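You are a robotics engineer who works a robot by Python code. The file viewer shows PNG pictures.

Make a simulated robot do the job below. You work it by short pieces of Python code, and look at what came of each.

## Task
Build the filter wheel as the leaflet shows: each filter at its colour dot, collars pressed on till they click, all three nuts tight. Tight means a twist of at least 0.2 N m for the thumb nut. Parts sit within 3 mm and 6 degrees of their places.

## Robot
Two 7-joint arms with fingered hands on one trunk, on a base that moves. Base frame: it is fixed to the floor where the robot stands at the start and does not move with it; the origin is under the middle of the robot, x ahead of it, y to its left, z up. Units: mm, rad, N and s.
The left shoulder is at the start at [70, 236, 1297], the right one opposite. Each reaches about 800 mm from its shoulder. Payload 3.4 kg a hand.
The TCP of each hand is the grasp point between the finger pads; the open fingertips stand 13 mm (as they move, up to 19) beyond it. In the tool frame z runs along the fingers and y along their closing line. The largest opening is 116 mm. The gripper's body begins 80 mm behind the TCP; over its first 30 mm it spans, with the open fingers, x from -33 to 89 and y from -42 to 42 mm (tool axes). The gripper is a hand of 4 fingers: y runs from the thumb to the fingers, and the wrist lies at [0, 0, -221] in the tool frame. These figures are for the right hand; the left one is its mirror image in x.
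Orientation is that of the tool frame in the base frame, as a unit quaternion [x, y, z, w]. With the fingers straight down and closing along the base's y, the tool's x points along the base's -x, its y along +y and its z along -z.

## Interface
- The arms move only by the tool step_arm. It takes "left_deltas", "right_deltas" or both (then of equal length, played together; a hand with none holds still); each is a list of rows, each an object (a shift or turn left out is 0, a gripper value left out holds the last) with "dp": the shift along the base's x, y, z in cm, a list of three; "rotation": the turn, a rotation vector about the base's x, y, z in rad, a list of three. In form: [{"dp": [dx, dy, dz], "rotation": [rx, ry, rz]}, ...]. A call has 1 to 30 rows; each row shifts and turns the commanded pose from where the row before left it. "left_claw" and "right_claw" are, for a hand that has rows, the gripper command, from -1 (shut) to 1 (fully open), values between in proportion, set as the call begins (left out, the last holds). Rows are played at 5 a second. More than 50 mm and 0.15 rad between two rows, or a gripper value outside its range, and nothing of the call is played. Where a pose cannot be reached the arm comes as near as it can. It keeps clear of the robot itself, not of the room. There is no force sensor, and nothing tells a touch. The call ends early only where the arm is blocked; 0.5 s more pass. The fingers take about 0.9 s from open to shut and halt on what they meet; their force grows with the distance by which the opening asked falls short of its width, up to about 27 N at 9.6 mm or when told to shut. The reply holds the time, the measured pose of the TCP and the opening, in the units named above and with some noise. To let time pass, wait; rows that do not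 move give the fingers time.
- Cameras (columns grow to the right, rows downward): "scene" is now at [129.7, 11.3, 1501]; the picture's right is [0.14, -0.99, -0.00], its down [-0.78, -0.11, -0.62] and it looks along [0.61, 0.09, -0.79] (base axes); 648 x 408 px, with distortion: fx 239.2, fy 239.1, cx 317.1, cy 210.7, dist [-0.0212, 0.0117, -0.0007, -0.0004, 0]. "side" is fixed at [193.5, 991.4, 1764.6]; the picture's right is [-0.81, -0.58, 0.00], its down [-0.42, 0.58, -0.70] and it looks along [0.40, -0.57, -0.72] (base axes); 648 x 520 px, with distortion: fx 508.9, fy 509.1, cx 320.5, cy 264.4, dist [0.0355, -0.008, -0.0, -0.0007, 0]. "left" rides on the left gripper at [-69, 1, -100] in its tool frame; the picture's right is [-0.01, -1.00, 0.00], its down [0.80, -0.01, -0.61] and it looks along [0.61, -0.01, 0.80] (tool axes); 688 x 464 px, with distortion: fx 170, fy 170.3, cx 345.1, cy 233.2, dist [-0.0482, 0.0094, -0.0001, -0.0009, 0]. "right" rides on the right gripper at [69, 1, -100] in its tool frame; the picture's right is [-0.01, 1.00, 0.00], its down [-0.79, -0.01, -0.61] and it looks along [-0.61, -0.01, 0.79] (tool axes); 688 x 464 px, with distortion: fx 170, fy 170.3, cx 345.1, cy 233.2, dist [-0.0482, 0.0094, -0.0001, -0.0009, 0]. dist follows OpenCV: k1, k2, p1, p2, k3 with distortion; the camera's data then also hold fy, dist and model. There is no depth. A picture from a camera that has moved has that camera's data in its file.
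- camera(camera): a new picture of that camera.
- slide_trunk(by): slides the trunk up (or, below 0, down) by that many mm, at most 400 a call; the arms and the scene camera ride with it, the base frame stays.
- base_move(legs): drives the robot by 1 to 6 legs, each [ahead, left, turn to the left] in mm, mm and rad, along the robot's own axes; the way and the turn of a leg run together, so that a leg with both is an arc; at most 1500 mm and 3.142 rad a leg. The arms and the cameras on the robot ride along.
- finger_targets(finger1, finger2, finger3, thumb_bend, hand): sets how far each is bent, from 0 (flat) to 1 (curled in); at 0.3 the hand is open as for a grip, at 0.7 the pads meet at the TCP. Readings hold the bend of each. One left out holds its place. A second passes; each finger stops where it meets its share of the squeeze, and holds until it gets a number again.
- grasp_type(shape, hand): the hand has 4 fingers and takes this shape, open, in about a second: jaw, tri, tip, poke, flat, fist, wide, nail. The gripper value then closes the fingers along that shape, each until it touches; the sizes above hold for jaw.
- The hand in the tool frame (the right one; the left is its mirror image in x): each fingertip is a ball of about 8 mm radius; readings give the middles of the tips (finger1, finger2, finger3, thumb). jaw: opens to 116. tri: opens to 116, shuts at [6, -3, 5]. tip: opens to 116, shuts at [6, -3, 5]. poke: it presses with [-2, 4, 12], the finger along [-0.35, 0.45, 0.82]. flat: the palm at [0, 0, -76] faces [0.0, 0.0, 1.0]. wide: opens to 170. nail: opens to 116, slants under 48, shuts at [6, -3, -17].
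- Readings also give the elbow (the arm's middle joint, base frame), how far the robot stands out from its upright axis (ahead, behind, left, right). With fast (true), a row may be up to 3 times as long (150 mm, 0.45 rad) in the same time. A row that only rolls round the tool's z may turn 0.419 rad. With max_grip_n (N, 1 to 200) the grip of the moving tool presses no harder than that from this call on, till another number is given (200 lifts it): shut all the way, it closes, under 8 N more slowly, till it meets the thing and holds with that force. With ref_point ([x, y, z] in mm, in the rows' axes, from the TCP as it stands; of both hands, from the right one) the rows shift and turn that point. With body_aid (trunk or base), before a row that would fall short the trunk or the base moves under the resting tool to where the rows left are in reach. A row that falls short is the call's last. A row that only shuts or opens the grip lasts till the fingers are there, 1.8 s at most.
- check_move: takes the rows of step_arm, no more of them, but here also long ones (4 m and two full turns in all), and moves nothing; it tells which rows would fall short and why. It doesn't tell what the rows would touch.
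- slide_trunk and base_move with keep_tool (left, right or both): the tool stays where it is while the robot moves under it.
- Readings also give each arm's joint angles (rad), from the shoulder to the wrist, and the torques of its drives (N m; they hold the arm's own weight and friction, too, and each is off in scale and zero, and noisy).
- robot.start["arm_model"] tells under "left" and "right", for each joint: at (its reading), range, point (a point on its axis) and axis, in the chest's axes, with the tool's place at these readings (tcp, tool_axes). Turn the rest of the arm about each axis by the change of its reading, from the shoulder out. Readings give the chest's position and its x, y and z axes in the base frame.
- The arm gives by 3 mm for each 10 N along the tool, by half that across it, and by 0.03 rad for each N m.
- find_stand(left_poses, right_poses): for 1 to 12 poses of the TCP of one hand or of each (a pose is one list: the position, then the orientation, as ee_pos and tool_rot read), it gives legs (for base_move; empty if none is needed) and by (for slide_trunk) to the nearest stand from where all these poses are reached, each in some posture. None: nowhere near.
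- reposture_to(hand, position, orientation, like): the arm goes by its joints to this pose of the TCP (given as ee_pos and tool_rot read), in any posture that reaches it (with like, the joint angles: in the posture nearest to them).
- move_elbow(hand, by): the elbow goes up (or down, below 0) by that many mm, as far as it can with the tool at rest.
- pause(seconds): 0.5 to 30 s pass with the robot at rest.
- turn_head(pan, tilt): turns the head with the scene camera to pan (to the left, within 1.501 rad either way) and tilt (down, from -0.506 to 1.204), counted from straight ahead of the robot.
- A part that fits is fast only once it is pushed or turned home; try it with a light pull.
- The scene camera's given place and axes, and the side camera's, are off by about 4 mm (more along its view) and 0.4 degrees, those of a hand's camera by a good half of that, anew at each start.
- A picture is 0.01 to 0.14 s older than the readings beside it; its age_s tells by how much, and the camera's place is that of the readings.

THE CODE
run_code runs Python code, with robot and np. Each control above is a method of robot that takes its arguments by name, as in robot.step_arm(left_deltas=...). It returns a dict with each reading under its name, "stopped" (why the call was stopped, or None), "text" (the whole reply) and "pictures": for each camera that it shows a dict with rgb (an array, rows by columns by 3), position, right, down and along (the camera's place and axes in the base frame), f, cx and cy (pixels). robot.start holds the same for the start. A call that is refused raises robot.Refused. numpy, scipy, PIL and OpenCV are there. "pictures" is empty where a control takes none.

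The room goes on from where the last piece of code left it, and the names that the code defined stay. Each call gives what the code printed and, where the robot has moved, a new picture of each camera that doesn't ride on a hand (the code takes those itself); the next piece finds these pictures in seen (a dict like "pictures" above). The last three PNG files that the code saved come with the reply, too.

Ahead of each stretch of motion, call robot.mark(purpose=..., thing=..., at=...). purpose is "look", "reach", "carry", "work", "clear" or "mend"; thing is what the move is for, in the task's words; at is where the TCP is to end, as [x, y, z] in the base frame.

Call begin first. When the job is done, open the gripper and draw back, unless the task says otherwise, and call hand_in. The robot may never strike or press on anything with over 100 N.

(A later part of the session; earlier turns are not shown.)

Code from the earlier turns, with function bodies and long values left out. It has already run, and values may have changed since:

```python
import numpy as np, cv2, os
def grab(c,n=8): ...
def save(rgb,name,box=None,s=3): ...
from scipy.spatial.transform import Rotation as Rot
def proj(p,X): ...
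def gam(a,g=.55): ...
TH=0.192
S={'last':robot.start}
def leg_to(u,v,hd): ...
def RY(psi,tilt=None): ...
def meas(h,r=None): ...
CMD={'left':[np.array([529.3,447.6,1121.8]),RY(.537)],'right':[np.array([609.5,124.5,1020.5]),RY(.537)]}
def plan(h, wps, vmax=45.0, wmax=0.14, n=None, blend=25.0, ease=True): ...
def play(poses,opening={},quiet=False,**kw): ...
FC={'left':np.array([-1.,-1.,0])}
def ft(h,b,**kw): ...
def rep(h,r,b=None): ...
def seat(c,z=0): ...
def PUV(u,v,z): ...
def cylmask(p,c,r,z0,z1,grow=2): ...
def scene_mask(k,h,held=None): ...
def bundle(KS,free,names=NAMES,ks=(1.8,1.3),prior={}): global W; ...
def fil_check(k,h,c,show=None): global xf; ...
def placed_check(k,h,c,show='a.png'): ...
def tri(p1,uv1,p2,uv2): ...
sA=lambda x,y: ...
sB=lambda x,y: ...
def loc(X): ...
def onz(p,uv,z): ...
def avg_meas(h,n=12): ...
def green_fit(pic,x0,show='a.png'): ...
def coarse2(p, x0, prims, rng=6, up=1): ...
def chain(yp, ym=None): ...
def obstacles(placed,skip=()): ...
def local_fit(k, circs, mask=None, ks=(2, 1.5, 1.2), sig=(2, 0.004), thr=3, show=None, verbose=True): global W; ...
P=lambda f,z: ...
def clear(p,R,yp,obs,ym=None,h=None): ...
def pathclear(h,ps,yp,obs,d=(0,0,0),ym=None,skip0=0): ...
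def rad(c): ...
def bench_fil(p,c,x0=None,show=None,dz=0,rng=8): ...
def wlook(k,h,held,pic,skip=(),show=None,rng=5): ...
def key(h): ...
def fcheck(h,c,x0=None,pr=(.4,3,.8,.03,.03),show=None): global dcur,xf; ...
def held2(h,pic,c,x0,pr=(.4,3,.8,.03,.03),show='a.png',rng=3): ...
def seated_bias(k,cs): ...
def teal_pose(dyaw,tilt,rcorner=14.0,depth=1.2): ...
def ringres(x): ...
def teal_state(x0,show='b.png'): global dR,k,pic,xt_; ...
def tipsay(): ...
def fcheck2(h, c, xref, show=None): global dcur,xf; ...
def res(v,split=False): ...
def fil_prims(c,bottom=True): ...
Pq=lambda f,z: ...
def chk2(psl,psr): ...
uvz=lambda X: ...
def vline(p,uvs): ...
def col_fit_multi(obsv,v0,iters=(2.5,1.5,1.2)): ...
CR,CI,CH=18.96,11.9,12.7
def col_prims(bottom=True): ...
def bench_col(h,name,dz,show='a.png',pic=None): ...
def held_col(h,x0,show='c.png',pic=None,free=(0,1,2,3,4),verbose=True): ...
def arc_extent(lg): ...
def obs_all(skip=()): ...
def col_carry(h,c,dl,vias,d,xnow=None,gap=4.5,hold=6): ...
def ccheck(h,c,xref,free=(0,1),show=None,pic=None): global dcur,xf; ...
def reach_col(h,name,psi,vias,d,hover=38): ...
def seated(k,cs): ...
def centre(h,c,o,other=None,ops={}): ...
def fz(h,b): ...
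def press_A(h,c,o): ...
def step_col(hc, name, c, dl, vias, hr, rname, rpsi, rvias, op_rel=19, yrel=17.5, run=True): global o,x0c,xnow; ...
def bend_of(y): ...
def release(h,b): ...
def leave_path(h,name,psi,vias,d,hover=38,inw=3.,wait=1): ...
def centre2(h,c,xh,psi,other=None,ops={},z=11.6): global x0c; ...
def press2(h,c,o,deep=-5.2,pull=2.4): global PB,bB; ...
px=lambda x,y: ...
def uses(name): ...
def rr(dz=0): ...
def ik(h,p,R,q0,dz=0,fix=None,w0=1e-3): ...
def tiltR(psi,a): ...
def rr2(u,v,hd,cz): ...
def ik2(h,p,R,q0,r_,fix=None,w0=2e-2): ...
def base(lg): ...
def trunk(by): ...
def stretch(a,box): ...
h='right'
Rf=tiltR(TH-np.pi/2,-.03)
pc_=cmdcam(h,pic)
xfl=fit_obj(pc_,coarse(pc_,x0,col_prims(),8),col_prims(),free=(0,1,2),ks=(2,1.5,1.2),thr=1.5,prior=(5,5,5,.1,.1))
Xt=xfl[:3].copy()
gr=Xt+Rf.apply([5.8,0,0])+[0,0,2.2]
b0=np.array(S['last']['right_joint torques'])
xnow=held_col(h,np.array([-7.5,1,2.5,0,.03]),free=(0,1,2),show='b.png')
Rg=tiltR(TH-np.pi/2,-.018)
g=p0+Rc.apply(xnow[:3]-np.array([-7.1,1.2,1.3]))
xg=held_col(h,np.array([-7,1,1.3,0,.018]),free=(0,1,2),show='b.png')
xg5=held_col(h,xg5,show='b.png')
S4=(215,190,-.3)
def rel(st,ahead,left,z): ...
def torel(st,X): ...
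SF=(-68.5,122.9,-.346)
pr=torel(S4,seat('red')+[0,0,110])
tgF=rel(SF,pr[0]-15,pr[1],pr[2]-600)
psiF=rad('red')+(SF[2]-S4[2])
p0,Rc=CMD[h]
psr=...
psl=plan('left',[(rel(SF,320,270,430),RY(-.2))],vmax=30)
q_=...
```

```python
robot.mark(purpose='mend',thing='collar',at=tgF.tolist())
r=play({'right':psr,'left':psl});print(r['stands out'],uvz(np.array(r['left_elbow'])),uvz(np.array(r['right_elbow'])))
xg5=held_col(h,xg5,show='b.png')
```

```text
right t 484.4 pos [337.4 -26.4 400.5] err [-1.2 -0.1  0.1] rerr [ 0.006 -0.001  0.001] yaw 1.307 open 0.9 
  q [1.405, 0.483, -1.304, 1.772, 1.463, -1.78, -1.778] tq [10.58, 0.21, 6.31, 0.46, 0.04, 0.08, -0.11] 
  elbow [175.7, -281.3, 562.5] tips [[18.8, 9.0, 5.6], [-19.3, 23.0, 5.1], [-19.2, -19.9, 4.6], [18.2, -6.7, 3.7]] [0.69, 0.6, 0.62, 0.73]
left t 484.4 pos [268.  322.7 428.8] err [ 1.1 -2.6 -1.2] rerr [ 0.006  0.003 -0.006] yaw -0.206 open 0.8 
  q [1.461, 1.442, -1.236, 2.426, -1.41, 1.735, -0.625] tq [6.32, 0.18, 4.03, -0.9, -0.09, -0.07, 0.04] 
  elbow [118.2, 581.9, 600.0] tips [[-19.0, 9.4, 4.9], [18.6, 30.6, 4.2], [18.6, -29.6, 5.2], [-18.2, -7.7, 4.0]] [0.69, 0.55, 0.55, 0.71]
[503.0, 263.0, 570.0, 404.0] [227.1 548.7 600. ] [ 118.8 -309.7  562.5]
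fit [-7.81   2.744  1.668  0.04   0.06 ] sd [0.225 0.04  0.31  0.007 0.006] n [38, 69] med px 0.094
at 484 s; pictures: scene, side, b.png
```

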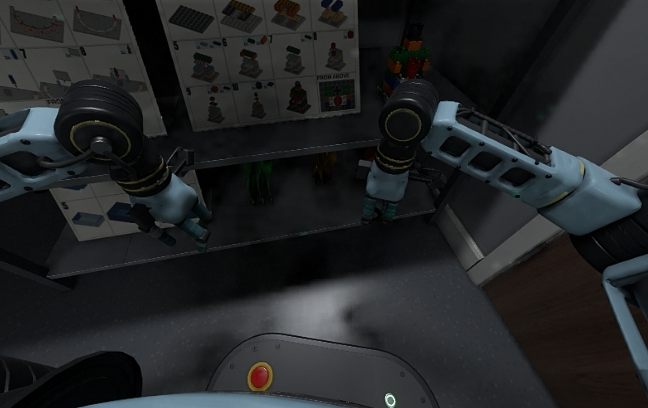

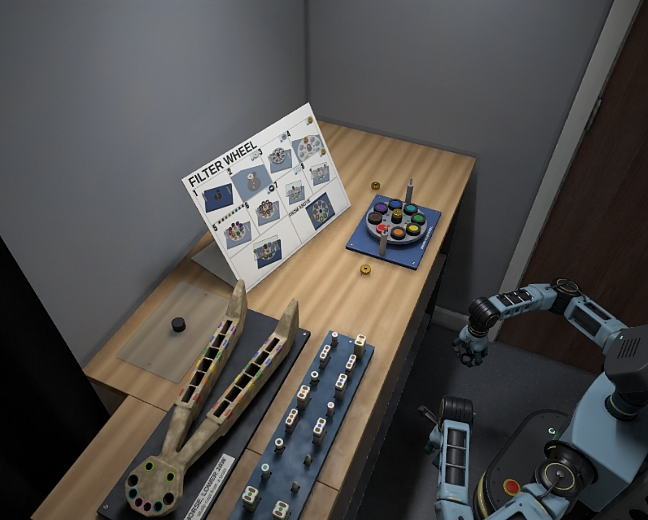

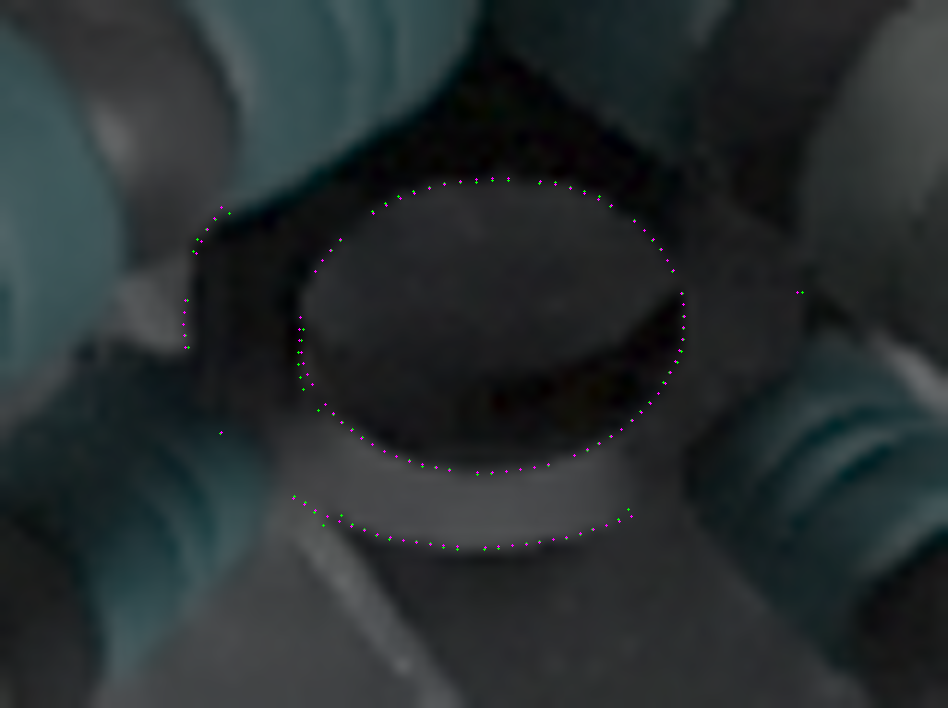

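```python
p0,Rc=CMD[h]
r=play({h:[(p0+[0,0,2],Rc)]},quiet=True,max_grip_n=3.5);rep(h,r)
xa=held_col(h,xg5,show='a.png')
if xa[2]<2.4 and abs(xa[3])<.08:
    r=trunk(400);xg5=held_col(h,xa,show='b.png')
```

```text
t 485.3 open 0.2 tips [[18.8, 9.0, 5.6], [-19.3, 23.0, 5.1], [-18.9, -21.3, 4.6], [19.0, -5.6, 4.2]] [0.69, 0.6, 0.61, 0.71] 
fit [-7.971  2.341  1.873  0.044  0.087] sd [0.166 0.033 0.23  0.005 0.004] n [65, 78] med px 0.081
chest [-88.1, 107.2, 994.1] moved 397.9 [-501.0, 439.0]
left t 491.0 pos [268.7 322.5 827.6] err [ 1.8 -2.8 -2.4] rerr [ 0.004  0.002 -0.006] yaw -0.206 open 0.8 
  q [1.536, 1.447, -1.306, 2.428, -1.401, 1.728, -0.625] tq [6.38, 0.4, 4.37, -0.6, -0.05, -0.03, 0.01] 
  elbow [118.4, 585.3, 997.5] tips [[-19.0, 9.4, 4.9], [18.6, 30.6, 4.2], [18.6, -29.6, 5.2], [-18.2, -7.7, 4.0]] [0.69, 0.55, 0.55, 0.71]
right t 491.0 pos [338.2 -25.3 802.1] err [-0.4  1.  -0.3] rerr [ 0.     0.003 -0.001] yaw 1.305 open 0.9 
  q [1.428, 0.485, -1.319, 1.772, 1.482, -1.773, -1.775] tq [10.6, -0.86, 6.55, 0.17, -0.05, 0.02, -0.14] 
  elbow [173.9, -278.3, 967.3] tips [[18.8, 9.0, 5.6], [-19.3, 23.0, 5.1], [-18.2, -21.8, 4.8], [18.5, -6.8, 4.6]] [0.69, 0.6, 0.6, 0.7]
fit [-8.302  1.909  2.238  0.038  0.089] sd [0.161 0.033 0.222 0.005 0.005] n [63, 71] med px 0.075
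at 491 s; pictures: scene, side, a.png, b.png
```

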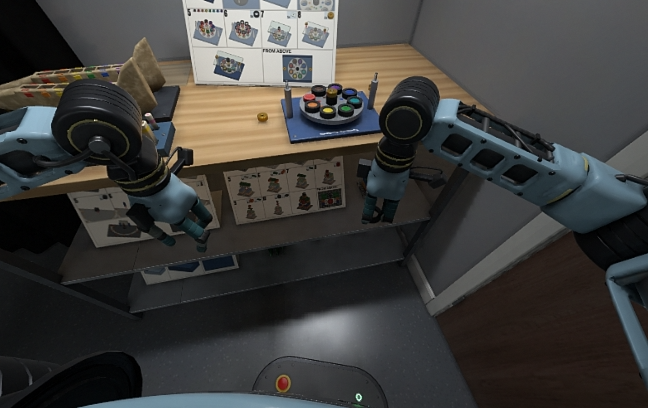

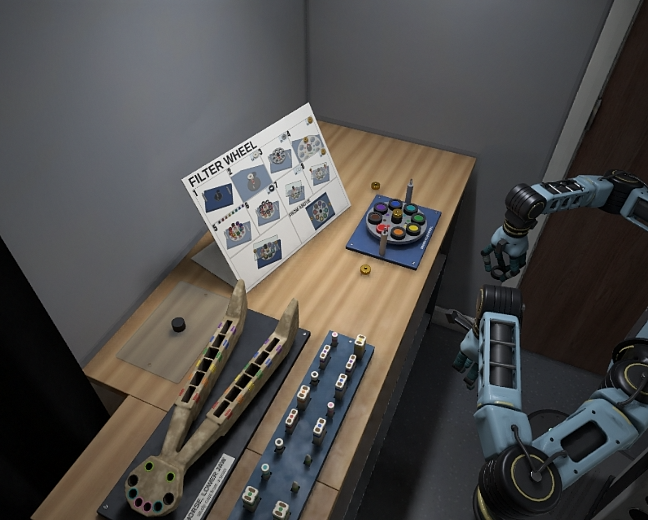

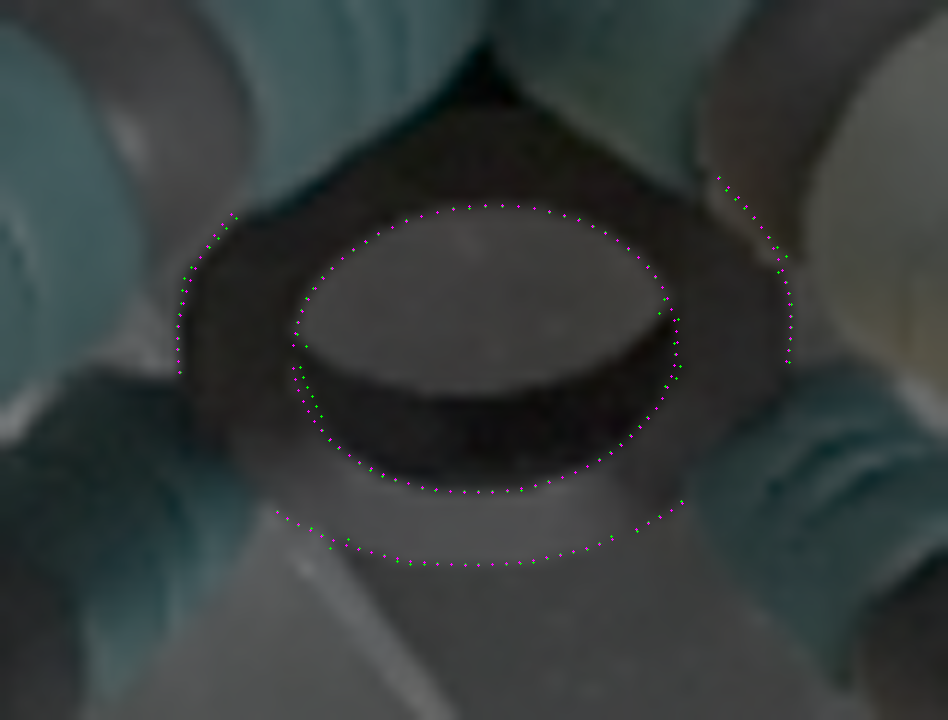

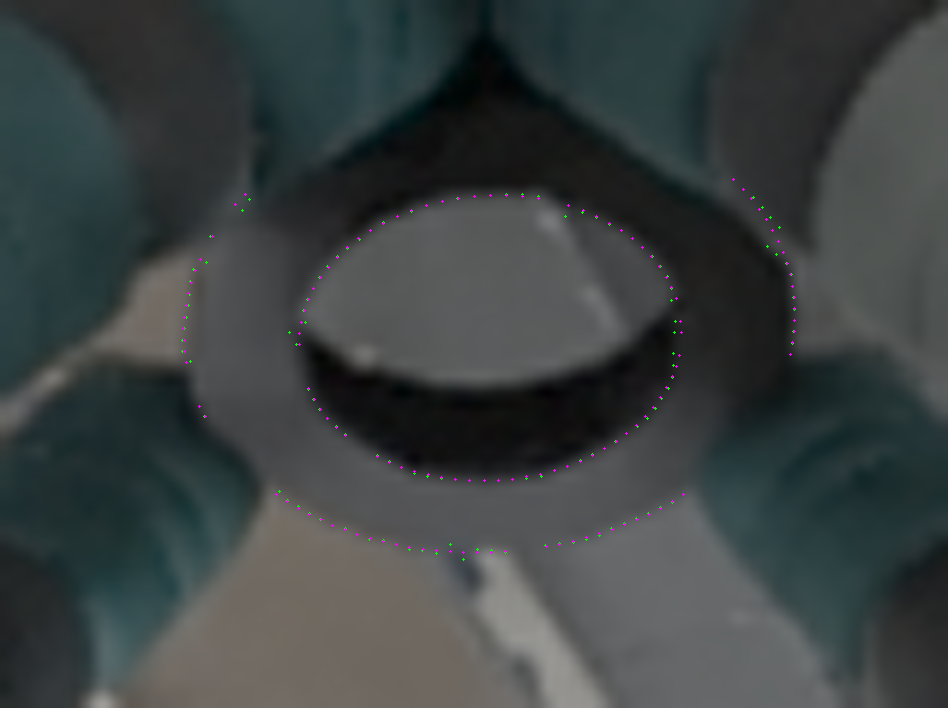

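```python
robot.mark(purpose='carry',thing='collar',at=(seat('red')+[0,0,110]).tolist())
r=trunk(200);xa=held_col(h,xg5,show='a.png')
lg=leg_to(*S4);print(lg,arc_extent(lg))
if xa[2]<3:
    r=base(lg);xg5=held_col(h,xa,show='b.png')
```

```text
chest [-88.4, 107.9, 1194.1] moved 199.9999999999999 [-701.0, 239.0]
left t 493.9 pos [ 269.8  323.9 1028.4] err [ 2.9 -1.4 -1.6] rerr [ 0.004  0.002 -0.006] yaw -0.206 open 0.8 
  q [1.55, 1.447, -1.316, 2.426, -1.398, 1.73, -0.627] tq [7.07, 0.1, 3.99, -0.96, 0.04, 0.03, 0.02] 
  elbow [120.8, 582.7, 1199.8] tips [[-19.0, 9.4, 4.9], [18.6, 30.6, 4.2], [18.6, -29.6, 5.2], [-18.2, -7.7, 4.0]] [0.69, 0.55, 0.55, 0.71]
right t 493.9 pos [ 337.6  -25.2 1000.7] err [-1.   1.1 -1.7] rerr [ 0.002  0.004 -0.001] yaw 1.305 open 0.9 
  q [1.433, 0.485, -1.325, 1.768, 1.487, -1.772, -1.775] tq [11.3, 0.12, 6.4, 0.11, 0.1, -0.03, -0.12] 
  elbow [175.7, -279.0, 1164.3] tips [[18.8, 9.0, 5.6], [-19.3, 23.0, 5.1], [-18.2, -21.8, 4.8], [18.5, -6.8, 4.6]] [0.69, 0.6, 0.6, 0.7]
fit [-8.159  1.899  2.098  0.036  0.088] sd [0.153 0.032 0.213 0.005 0.004] n [63, 58] med px 0.065
[247.5733673689185, 153.60160718792696, 0.04600000000000001] [190. 219. 247. 275. 303. 331. 359. 387. 415. 443. 471.]
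base [219.3 185.2   0. ] -0.305 [505.0, 263.0, 570.0, 404.0]
left t 496.9 pos [ 528.2  458.  1028.7] err [-0.1  2.2 -1.3] rerr [ 0.006  0.004 -0.003] yaw -0.162 open 0.8 
  q [1.552, 1.445, -1.316, 2.426, -1.396, 1.731, -0.627] tq [6.46, -0.27, 4.21, -0.77, 0.01, -0.02, 0.01] 
  elbow [363.8, 713.3, 1199.0] tips [[-19.0, 9.4, 4.9], [18.6, 30.6, 4.2], [18.6, -29.6, 5.2], [-18.2, -7.7, 4.0]] [0.69, 0.55, 0.55, 0.71]
right t 496.9 pos [ 611.4  112.3 1001.5] err [-3.   4.9 -0.9] rerr [0.005 0.004 0.002] yaw 1.35 open 0.9 
  q [1.435, 0.487, -1.323, 1.77, 1.489, -1.772, -1.775] tq [10.92, 0.26, 6.42, 0.43, 0.04, 0.01, -0.1] 
  elbow [461.2, -151.3, 1165.2] tips [[18.8, 9.0, 5.6], [-19.3, 23.0, 5.1], [-18.2, -21.8, 4.8], [18.5, -6.8, 4.6]] [0.69, 0.6, 0.6, 0.7]
fit [-8.323  1.94   2.387  0.037  0.091] sd [0.18  0.04  0.25  0.006 0.004] n [70, 72] med px 0.116
at 497 s; pictures: scene, side, a.png, b.png
```

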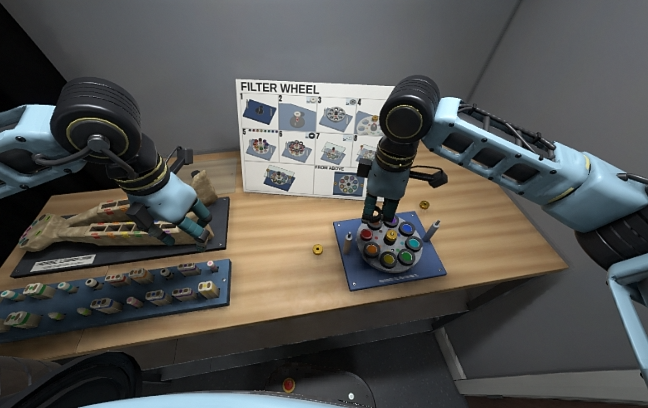

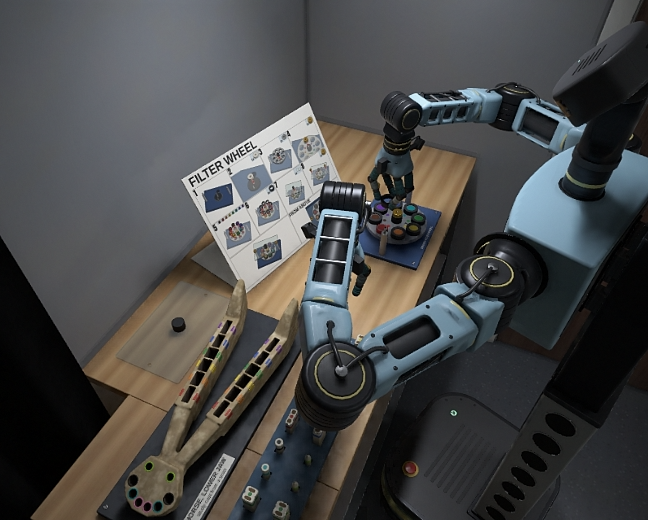

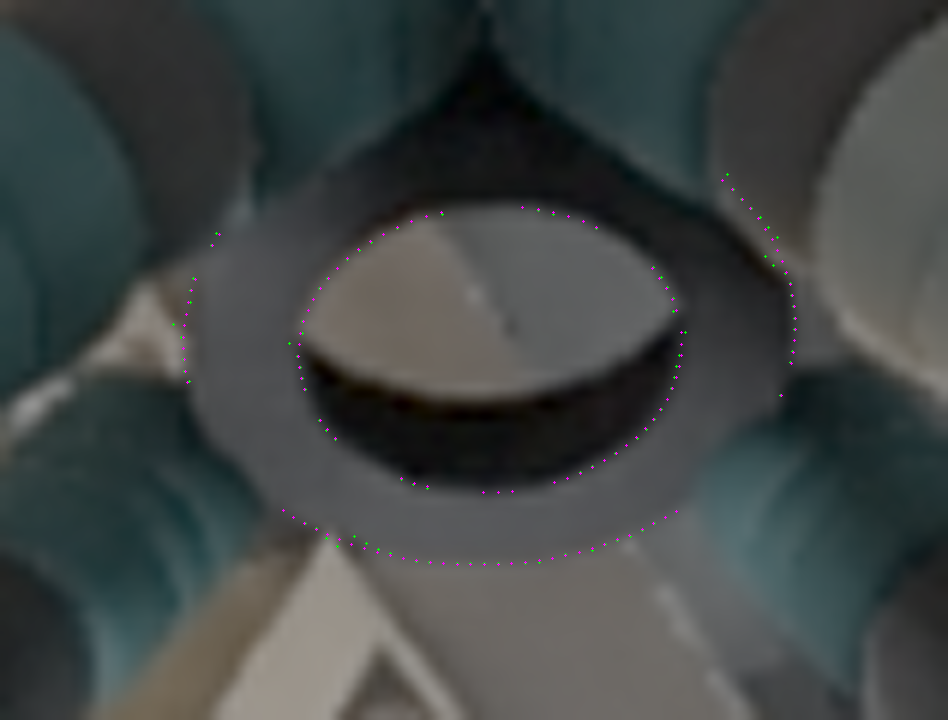

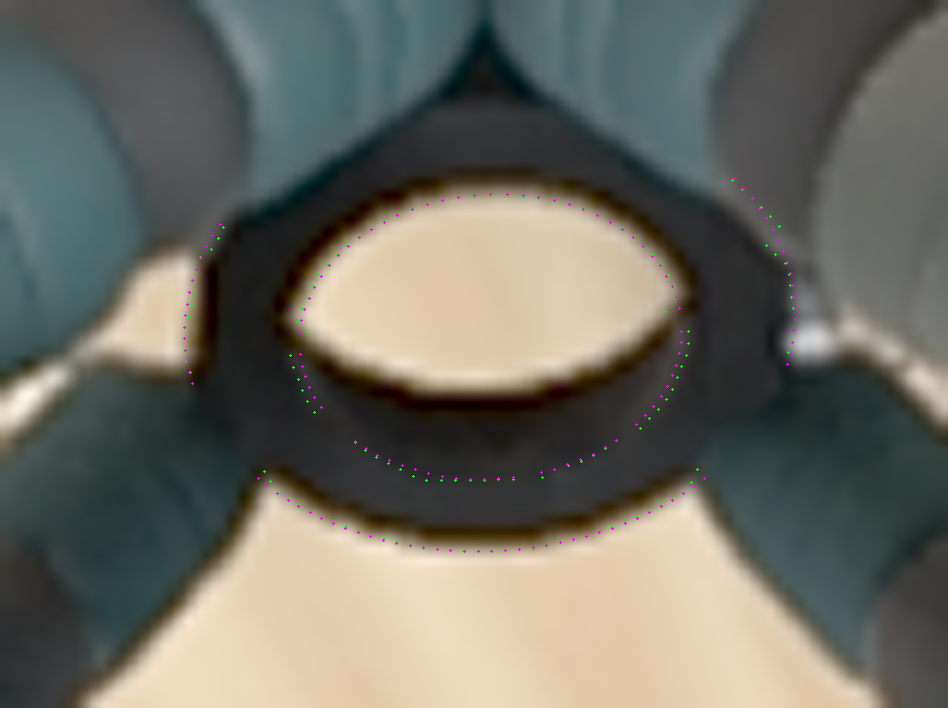

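```python
for hh in CMD: CMD[hh][0]=np.array(meas(hh)[0])*1.0
pic=grab(h,10);k=key(h)
d_=wlook(k,h,(xg5,CR,CH),pic,('red',),show='a.png',rng=8);print(d_)
```

```text
r63 n [ 0.0583  1.1074 -1.0046  0.0035 -0.0027  0.0007] sd [0.2314 0.2304 0.177  0.0012 0.0008 0.0008] pts 267 rms 0.172
 tool in plate [ 11.11  54.34 139.31] true-cmd [1.86 0.49 0.56] rot [-0.0015  0.0006  0.0008]
r63 n [-0.418   1.3041 -1.1447  0.0033 -0.0062  0.0097] sd [0.6692 0.5342 0.4358 0.003  0.0025 0.0023] pts 128 rms 0.13
{'rim': (31, -0.0), 'pinhole': (10, -0.06), 'dot_green': (11, 0.05), 'dot_teal': (16, 0.05), 'dot_blue': (13, 0.05), 'dot_purple': (11, 0.03), 'dot_brown': (8, 0.14), 'dot_red': (12, 0.11), 'dot_orange': (7, 0.06), 'dot_yellow': (9, 0.13)}
 tool in plate [ 11.93  54.06 139.56] true-cmd [2.72 0.38 0.8 ] rot [-0.0007  0.0032 -0.0085]
[2.71641877 0.37828559 0.80178197]
at 497 s; pictures: a.png
```

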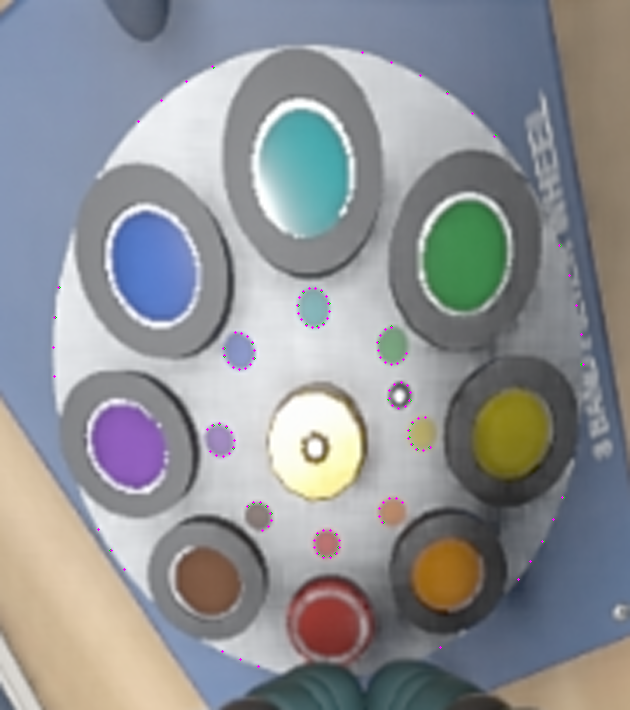

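```python
dR=np.array([2.0,.4,.6]);xh=np.array([-8.25,1.93,2.25,.037,.09])
def pose_for(h,xx,tl,psi,B,d):
    Rn=RY(psi)*Rot.from_rotvec([tl[0],tl[1],0]).inv()
    bot=xx[:3]-FC[h]+Rot.from_rotvec([xx[3],xx[4],0]).apply([0,0,CH]);return B-Rn.apply(bot)-d,Rn
for dl in(-.08,-.04,0,.04):
    t_,R_=pose_for(h,xh,(.037,.045),rad('red')+dl,seat('red',0),np.zeros(3));print(dl,[clear(t_,R_,8,obs_all(sk),ym=23,h=h) for sk in(('red','orange','brown'),('red',))])
psi=rad('red')-.02;tg,Rt=pose_for(h,xh,(.037,.05),psi,seat('red',15.5),dR)
psr=plan(h,[(tg+[2,-1,35],Rt),(tg,Rt)],vmax=22,blend=10);pc=pathclear(h,psr,8,obs_all(),dR,ym=23);print(pc)
if min(pc)[0]>4:
    robot.mark(purpose='carry',thing='collar',at=tg.tolist())
    r=play({h:psr});pic=grab(h,10);xc_=held_col(h,xh,pic=pic);save(gam(pic['rgb'],.6),'b.png',s=2)
    o=ccheck(h,'red',xh,pic=pic)
```

```text
-0.08 [(6.4, 'postL'), (-0.6, 'orange')]
-0.04 [(7.9, 'postL'), (-0.7, 'brown')]
0 [(9.5, 'postL'), (-1.6, 'brown')]
0.04 [(11.0, 'nut'), (-2.5, 'brown')]
[(33.6, 'studL'), (23.7, 'studL'), (20.6, 'studL'), (14.9, 'nut'), (11.5, 'nut'), (9.1, 'brown')]
right t 498.9 pos [621.4 105.5 919.2] err [-1.4 -0.8  0.2] rerr [-0.003  0.001 -0.001] yaw 1.332 open 1.0 
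  q [1.283, 0.518, -1.386, 1.707, 1.377, -1.606, -1.857] tq [10.42, 0.02, 6.25, 1.08, 0.01, 0.14, -0.1] 
  elbow [448.7, -153.4, 1129.4] tips [[18.8, 9.0, 5.6], [-19.3, 23.0, 5.1], [-18.2, -21.8, 4.8], [18.5, -6.8, 4.6]] [0.69, 0.6, 0.6, 0.7]
fit [-8.612  1.912  2.568  0.045  0.095] sd [0.157 0.036 0.216 0.005 0.004] n [82, 77] med px 0.135
shift in grip [-0.08 -0.06  0.  ] free fit [-8.611  1.91   2.562  0.044  0.095]
==> r64 red collar bottom [ 0.67 -0.29 15.67] top [ 0.83  0.24 28.36] d [2.58 0.08 0.78]
at 499 s; pictures: scene, side, c.png, b.png
```

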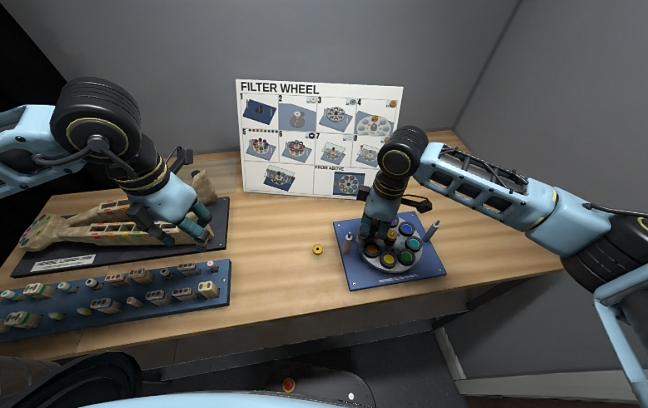

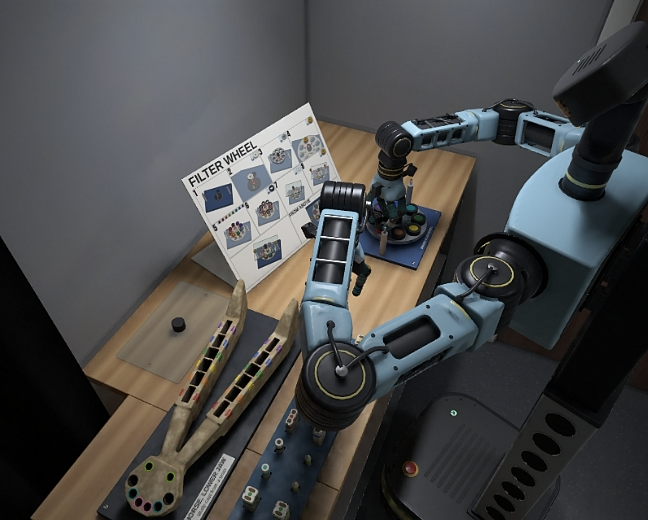

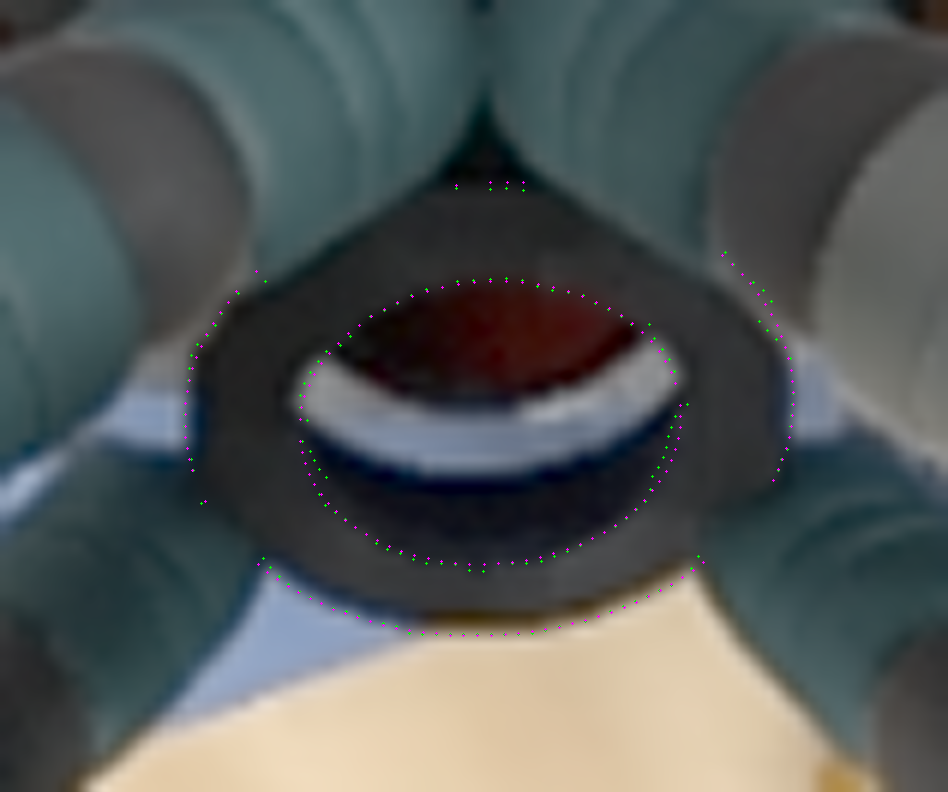

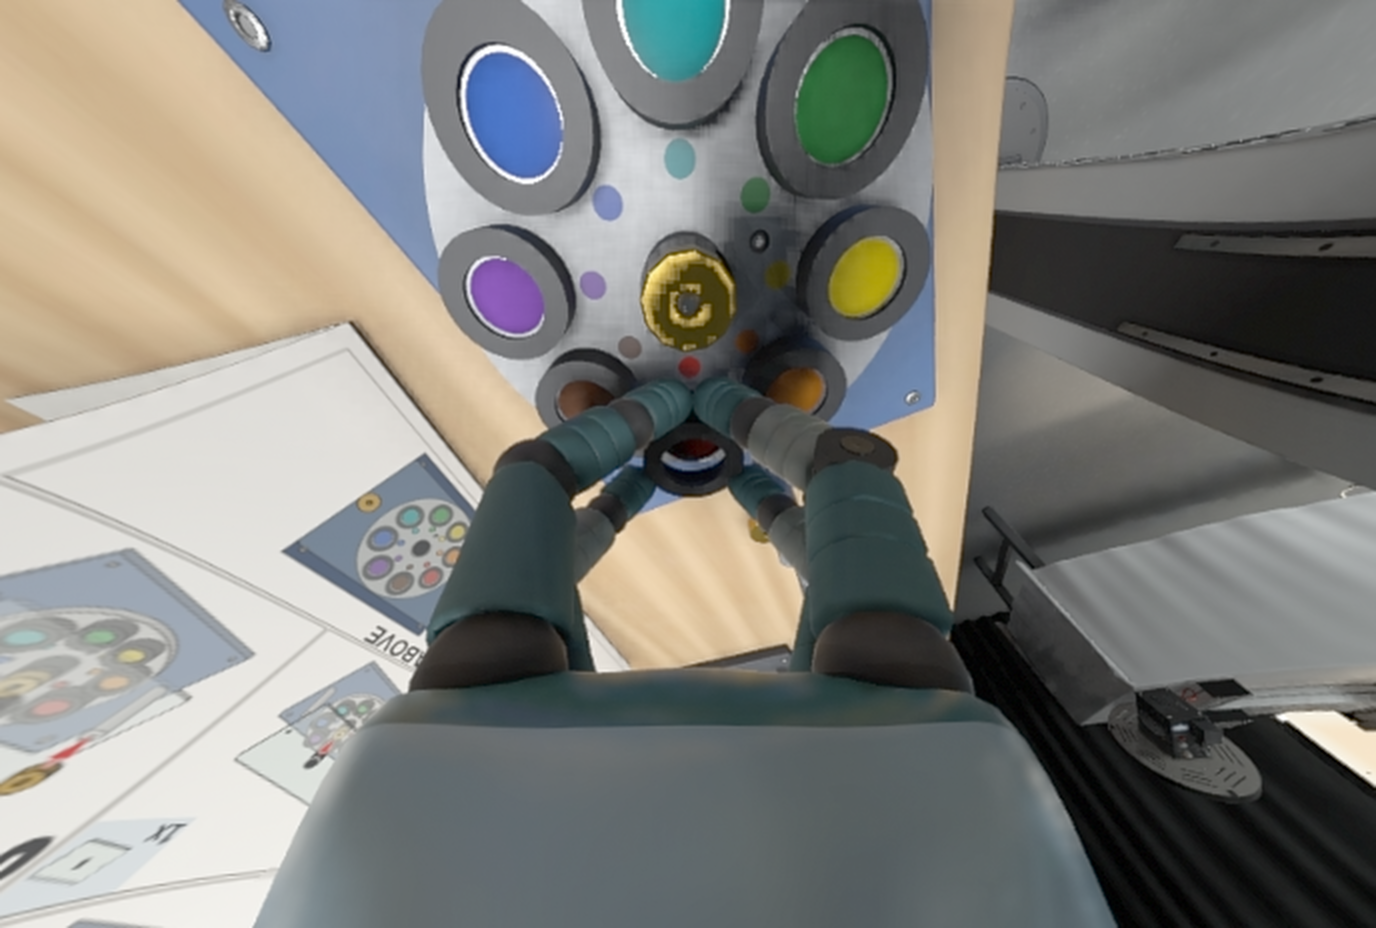

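```python
xh=np.array([-8.45,1.91,2.4,.043,.093]);x0c=xh
p0,Rc=CMD[h];c_=np.array([-.6,.1,0])
play({h:[(p0+c_+[0,0,-1],Rc),(p0+c_+[0,0,-2.8],Rc),(p0+c_+[0,0,-3.6],Rc)]},quiet=True)
o=ccheck(h,'red',xh,show='a.png')
```

```text
shift in grip [-0.02  0.02  0.  ] free fit [-8.549  1.925  2.499  0.042  0.093]
==> r65 red collar bottom [-0.21  0.16 12.26] top [-0.12  0.73 24.94] d [2.25 0.32 1.11]
at 500 s; pictures: scene, side, a.png
```

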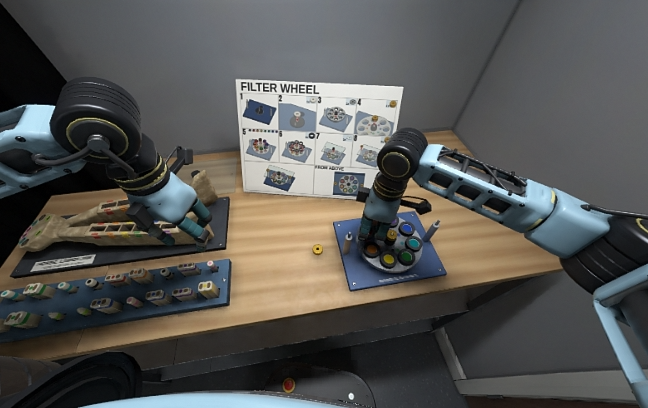

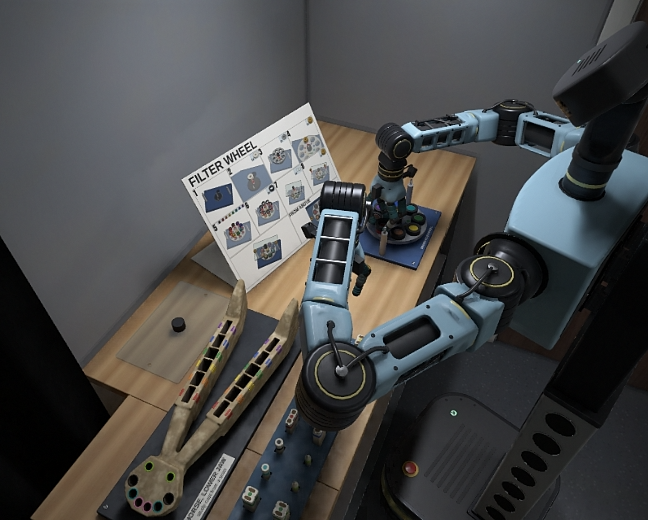

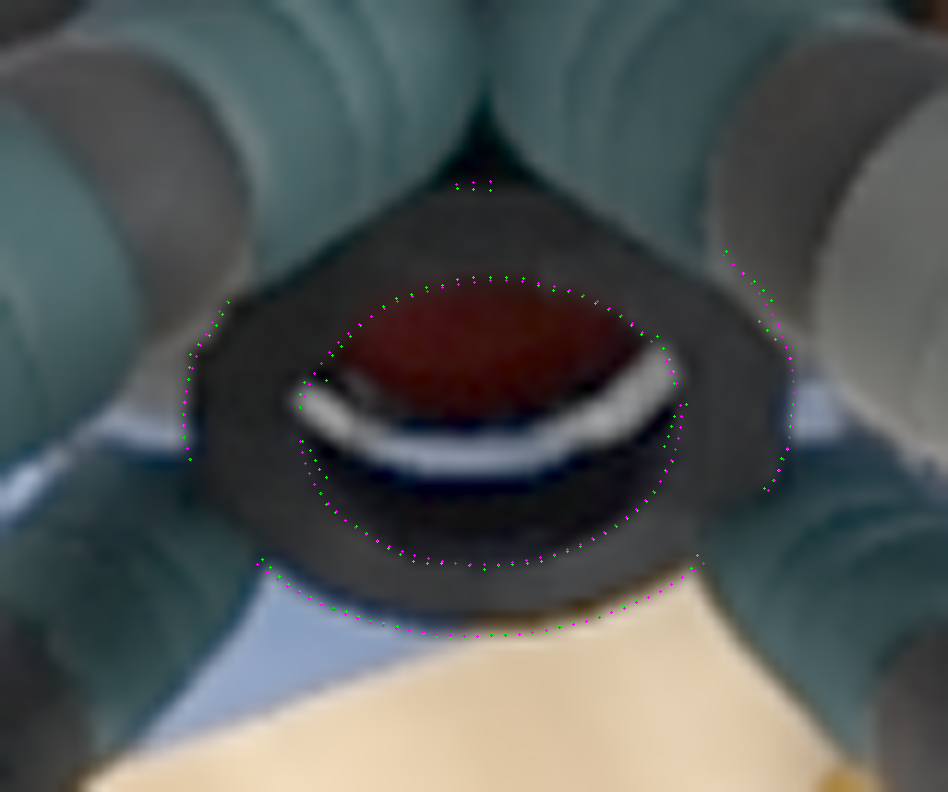

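```python
p0,Rc=CMD[h];bB=np.array(S['last'][h+'_joint torques']);z0=o[2];Pb=p0+[.12,-.1,-z0]
robot.mark(purpose='work',thing='collar',at=Pb.tolist())
play({h:[(Pb+[0,0,z],Rc) for z in(10.5,8.8,7,5.5)]},quiet=True);F=fz(h,bB);print('half',F.round(1))
o2=ccheck(h,'red',xh,free=(1,2),show='a.png')
if F[2]>-2.5 and o2[2]<7:
    R2=RY(psi)*Rot.from_rotvec([.015,.025,0]).inv();ct=xh[:3]-FC[h];Pb2=Pb+Rc.apply(ct)-R2.apply(ct)+[-.05,-.55,0];Rm=Rot.from_rotvec((R2*Rc.inv()).as_rotvec()*.5)*Rc
    play({h:[(Pb+[0,-.2,3.3],Rc),(Pb+[0,-.35,1],Rc),((Pb+Pb2)/2+[0,-.2,-1],Rm),(Pb2+[0,0,-2.4],R2)]},quiet=True);print('down',fz(h,bB).round(1),S['last'][h+'_fingertips'])
    o3=ccheck(h,'red',np.array([-8.4,1.9,1.2,.015,.025]),free=(0,1,2),show='b.png')
```

```text
half [-0.5 -0.5  0.5]
shift in grip [ 0.   -0.11 -0.12] free fit [-8.696  1.79   2.531  0.042  0.096]
==> r66 red collar bottom [ 0.03 -0.47  5.46] top [ 0.12  0.11 18.15] d [ 2.24 -0.14  0.95]
down [-1.4  0.6 -1.8] [[18.8, 9.0, 5.6], [-19.3, 23.0, 5.1], [-18.2, -21.8, 4.8], [18.5, -6.8, 4.6]]
shift in grip [-0.18  0.07 -0.3 ] free fit [-7.862  2.049 -0.079  0.033  0.04 ]
==> r67 red collar bottom [-0.02  0.32 -0.03] top [ 0.04  0.28 12.67] d [2.34 0.44 1.96]
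at 503 s; pictures: scene, side, a.png, b.png
```

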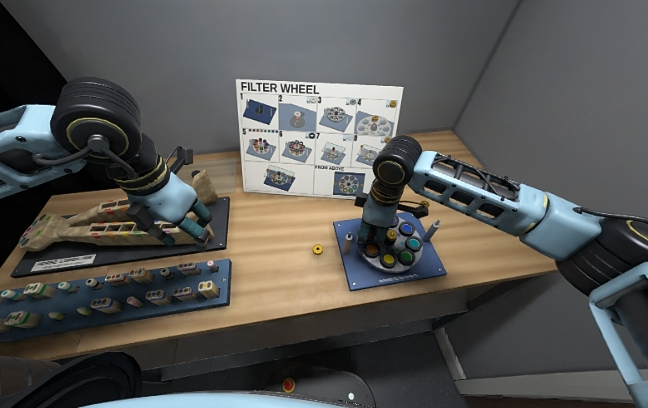

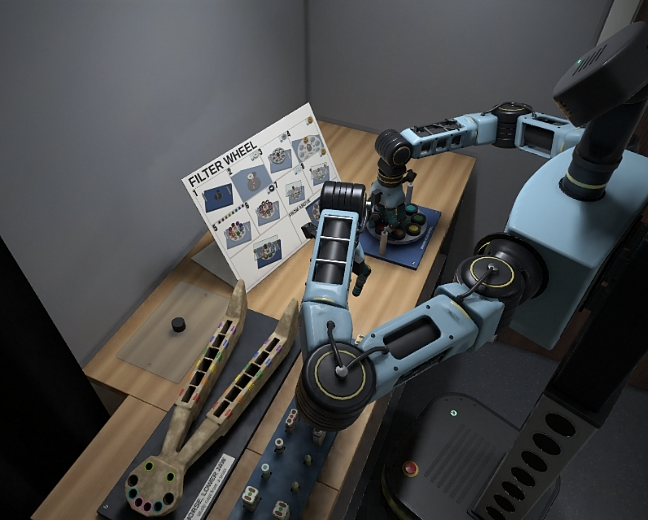

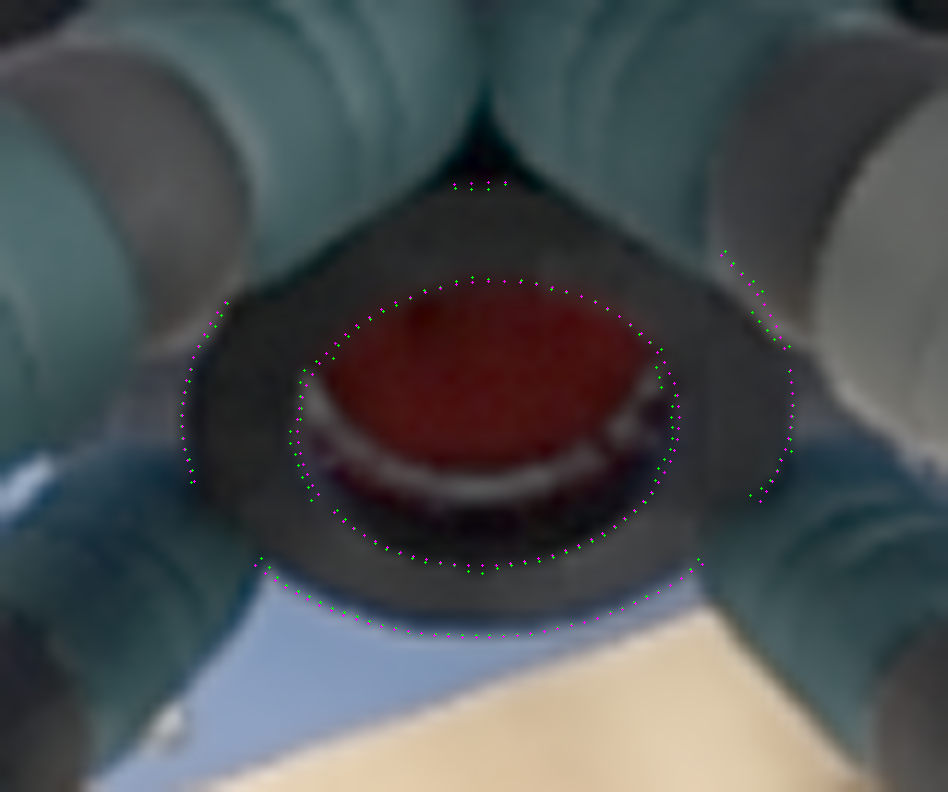

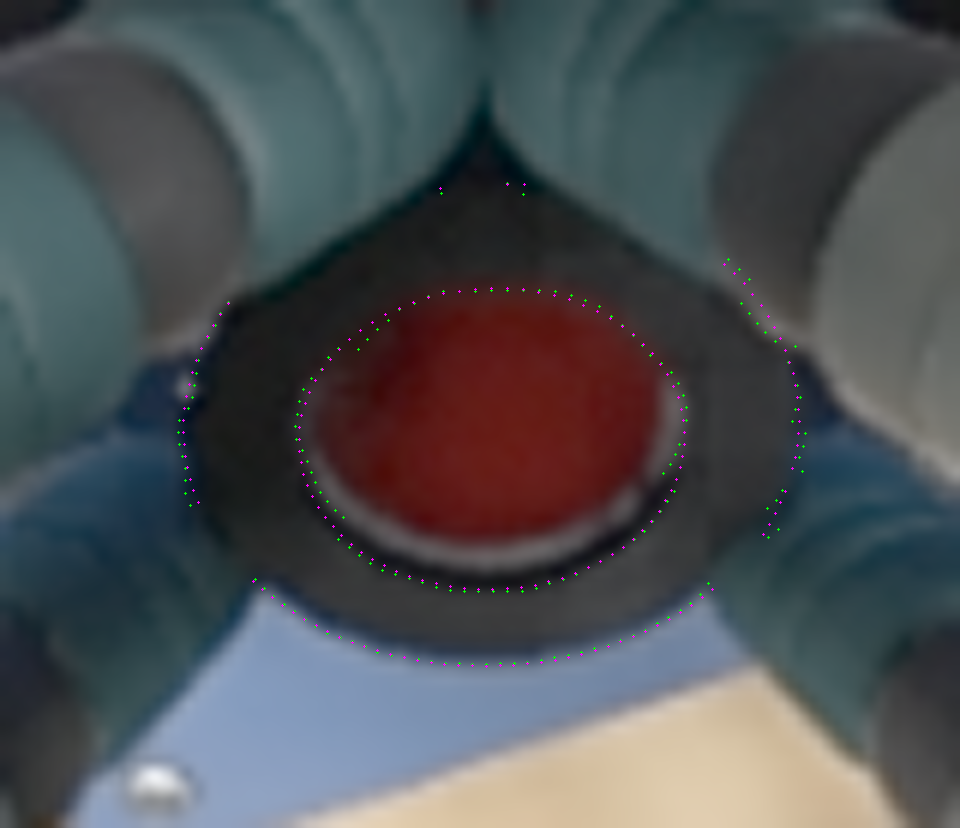

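```python
R3=RY(psi)*Rot.from_rotvec([.008,.008,0]).inv();Pb3=Pb2+R2.apply(ct)-R3.apply(ct)+[0,-.15,0]
play({h:[(Pb3+[0,0,z],R3) for z in(-2.0,-2.2,-4.2,-6.5,-8.4,-9.6)]},quiet=True,max_grip_n=12);print('pressed',fz(h,bB).round(1),S['last'][h+'_fingertips'])
o3=ccheck(h,'red',np.array([-8.2,1.9,-.3,.008,.01]),free=(0,1,2),show='a.png')
play({h:[(Pb3+[0,0,z],R3) for z in(-6,-2.5,-.3,1.0)]},quiet=True);print('pull',fz(h,bB).round(1),S['last'][h+'_fingertips'])
o4=ccheck(h,'red',np.array([-8.0,1.9,2.,.008,.01]),free=(0,1,2),show='b.png')
```

```text
pressed [ -0.2   0.9 -16.8] [[19.4, 8.0, 3.9], [-19.3, 23.0, 5.1], [-18.2, -21.8, 4.8], [19.6, -6.7, 3.4]]
shift in grip [-0.52 -0.37  0.54] free fit [-8.502  1.52  -0.088  0.003  0.019]
==> r68 red collar bottom [ 0.15  0.47 -0.42] top [ 0.05  0.43 12.28] d [1.9  0.7  8.09]
pull [-1.3  0.4  3.2] [[19.6, 9.2, 5.5], [-19.5, 25.1, 5.9], [-20.0, -22.1, 6.8], [19.6, -6.7, 3.4]]
shift in grip [-0.6   0.26  0.15] free fit [-8.674  2.153  2.256  0.008  0.008]
==> r69 red collar bottom [0.14 0.18 0.05] top [ 0.13  0.18 12.75] d [ 2.63  0.39 -0.11]
at 506 s; pictures: scene, side, a.png, b.png
```

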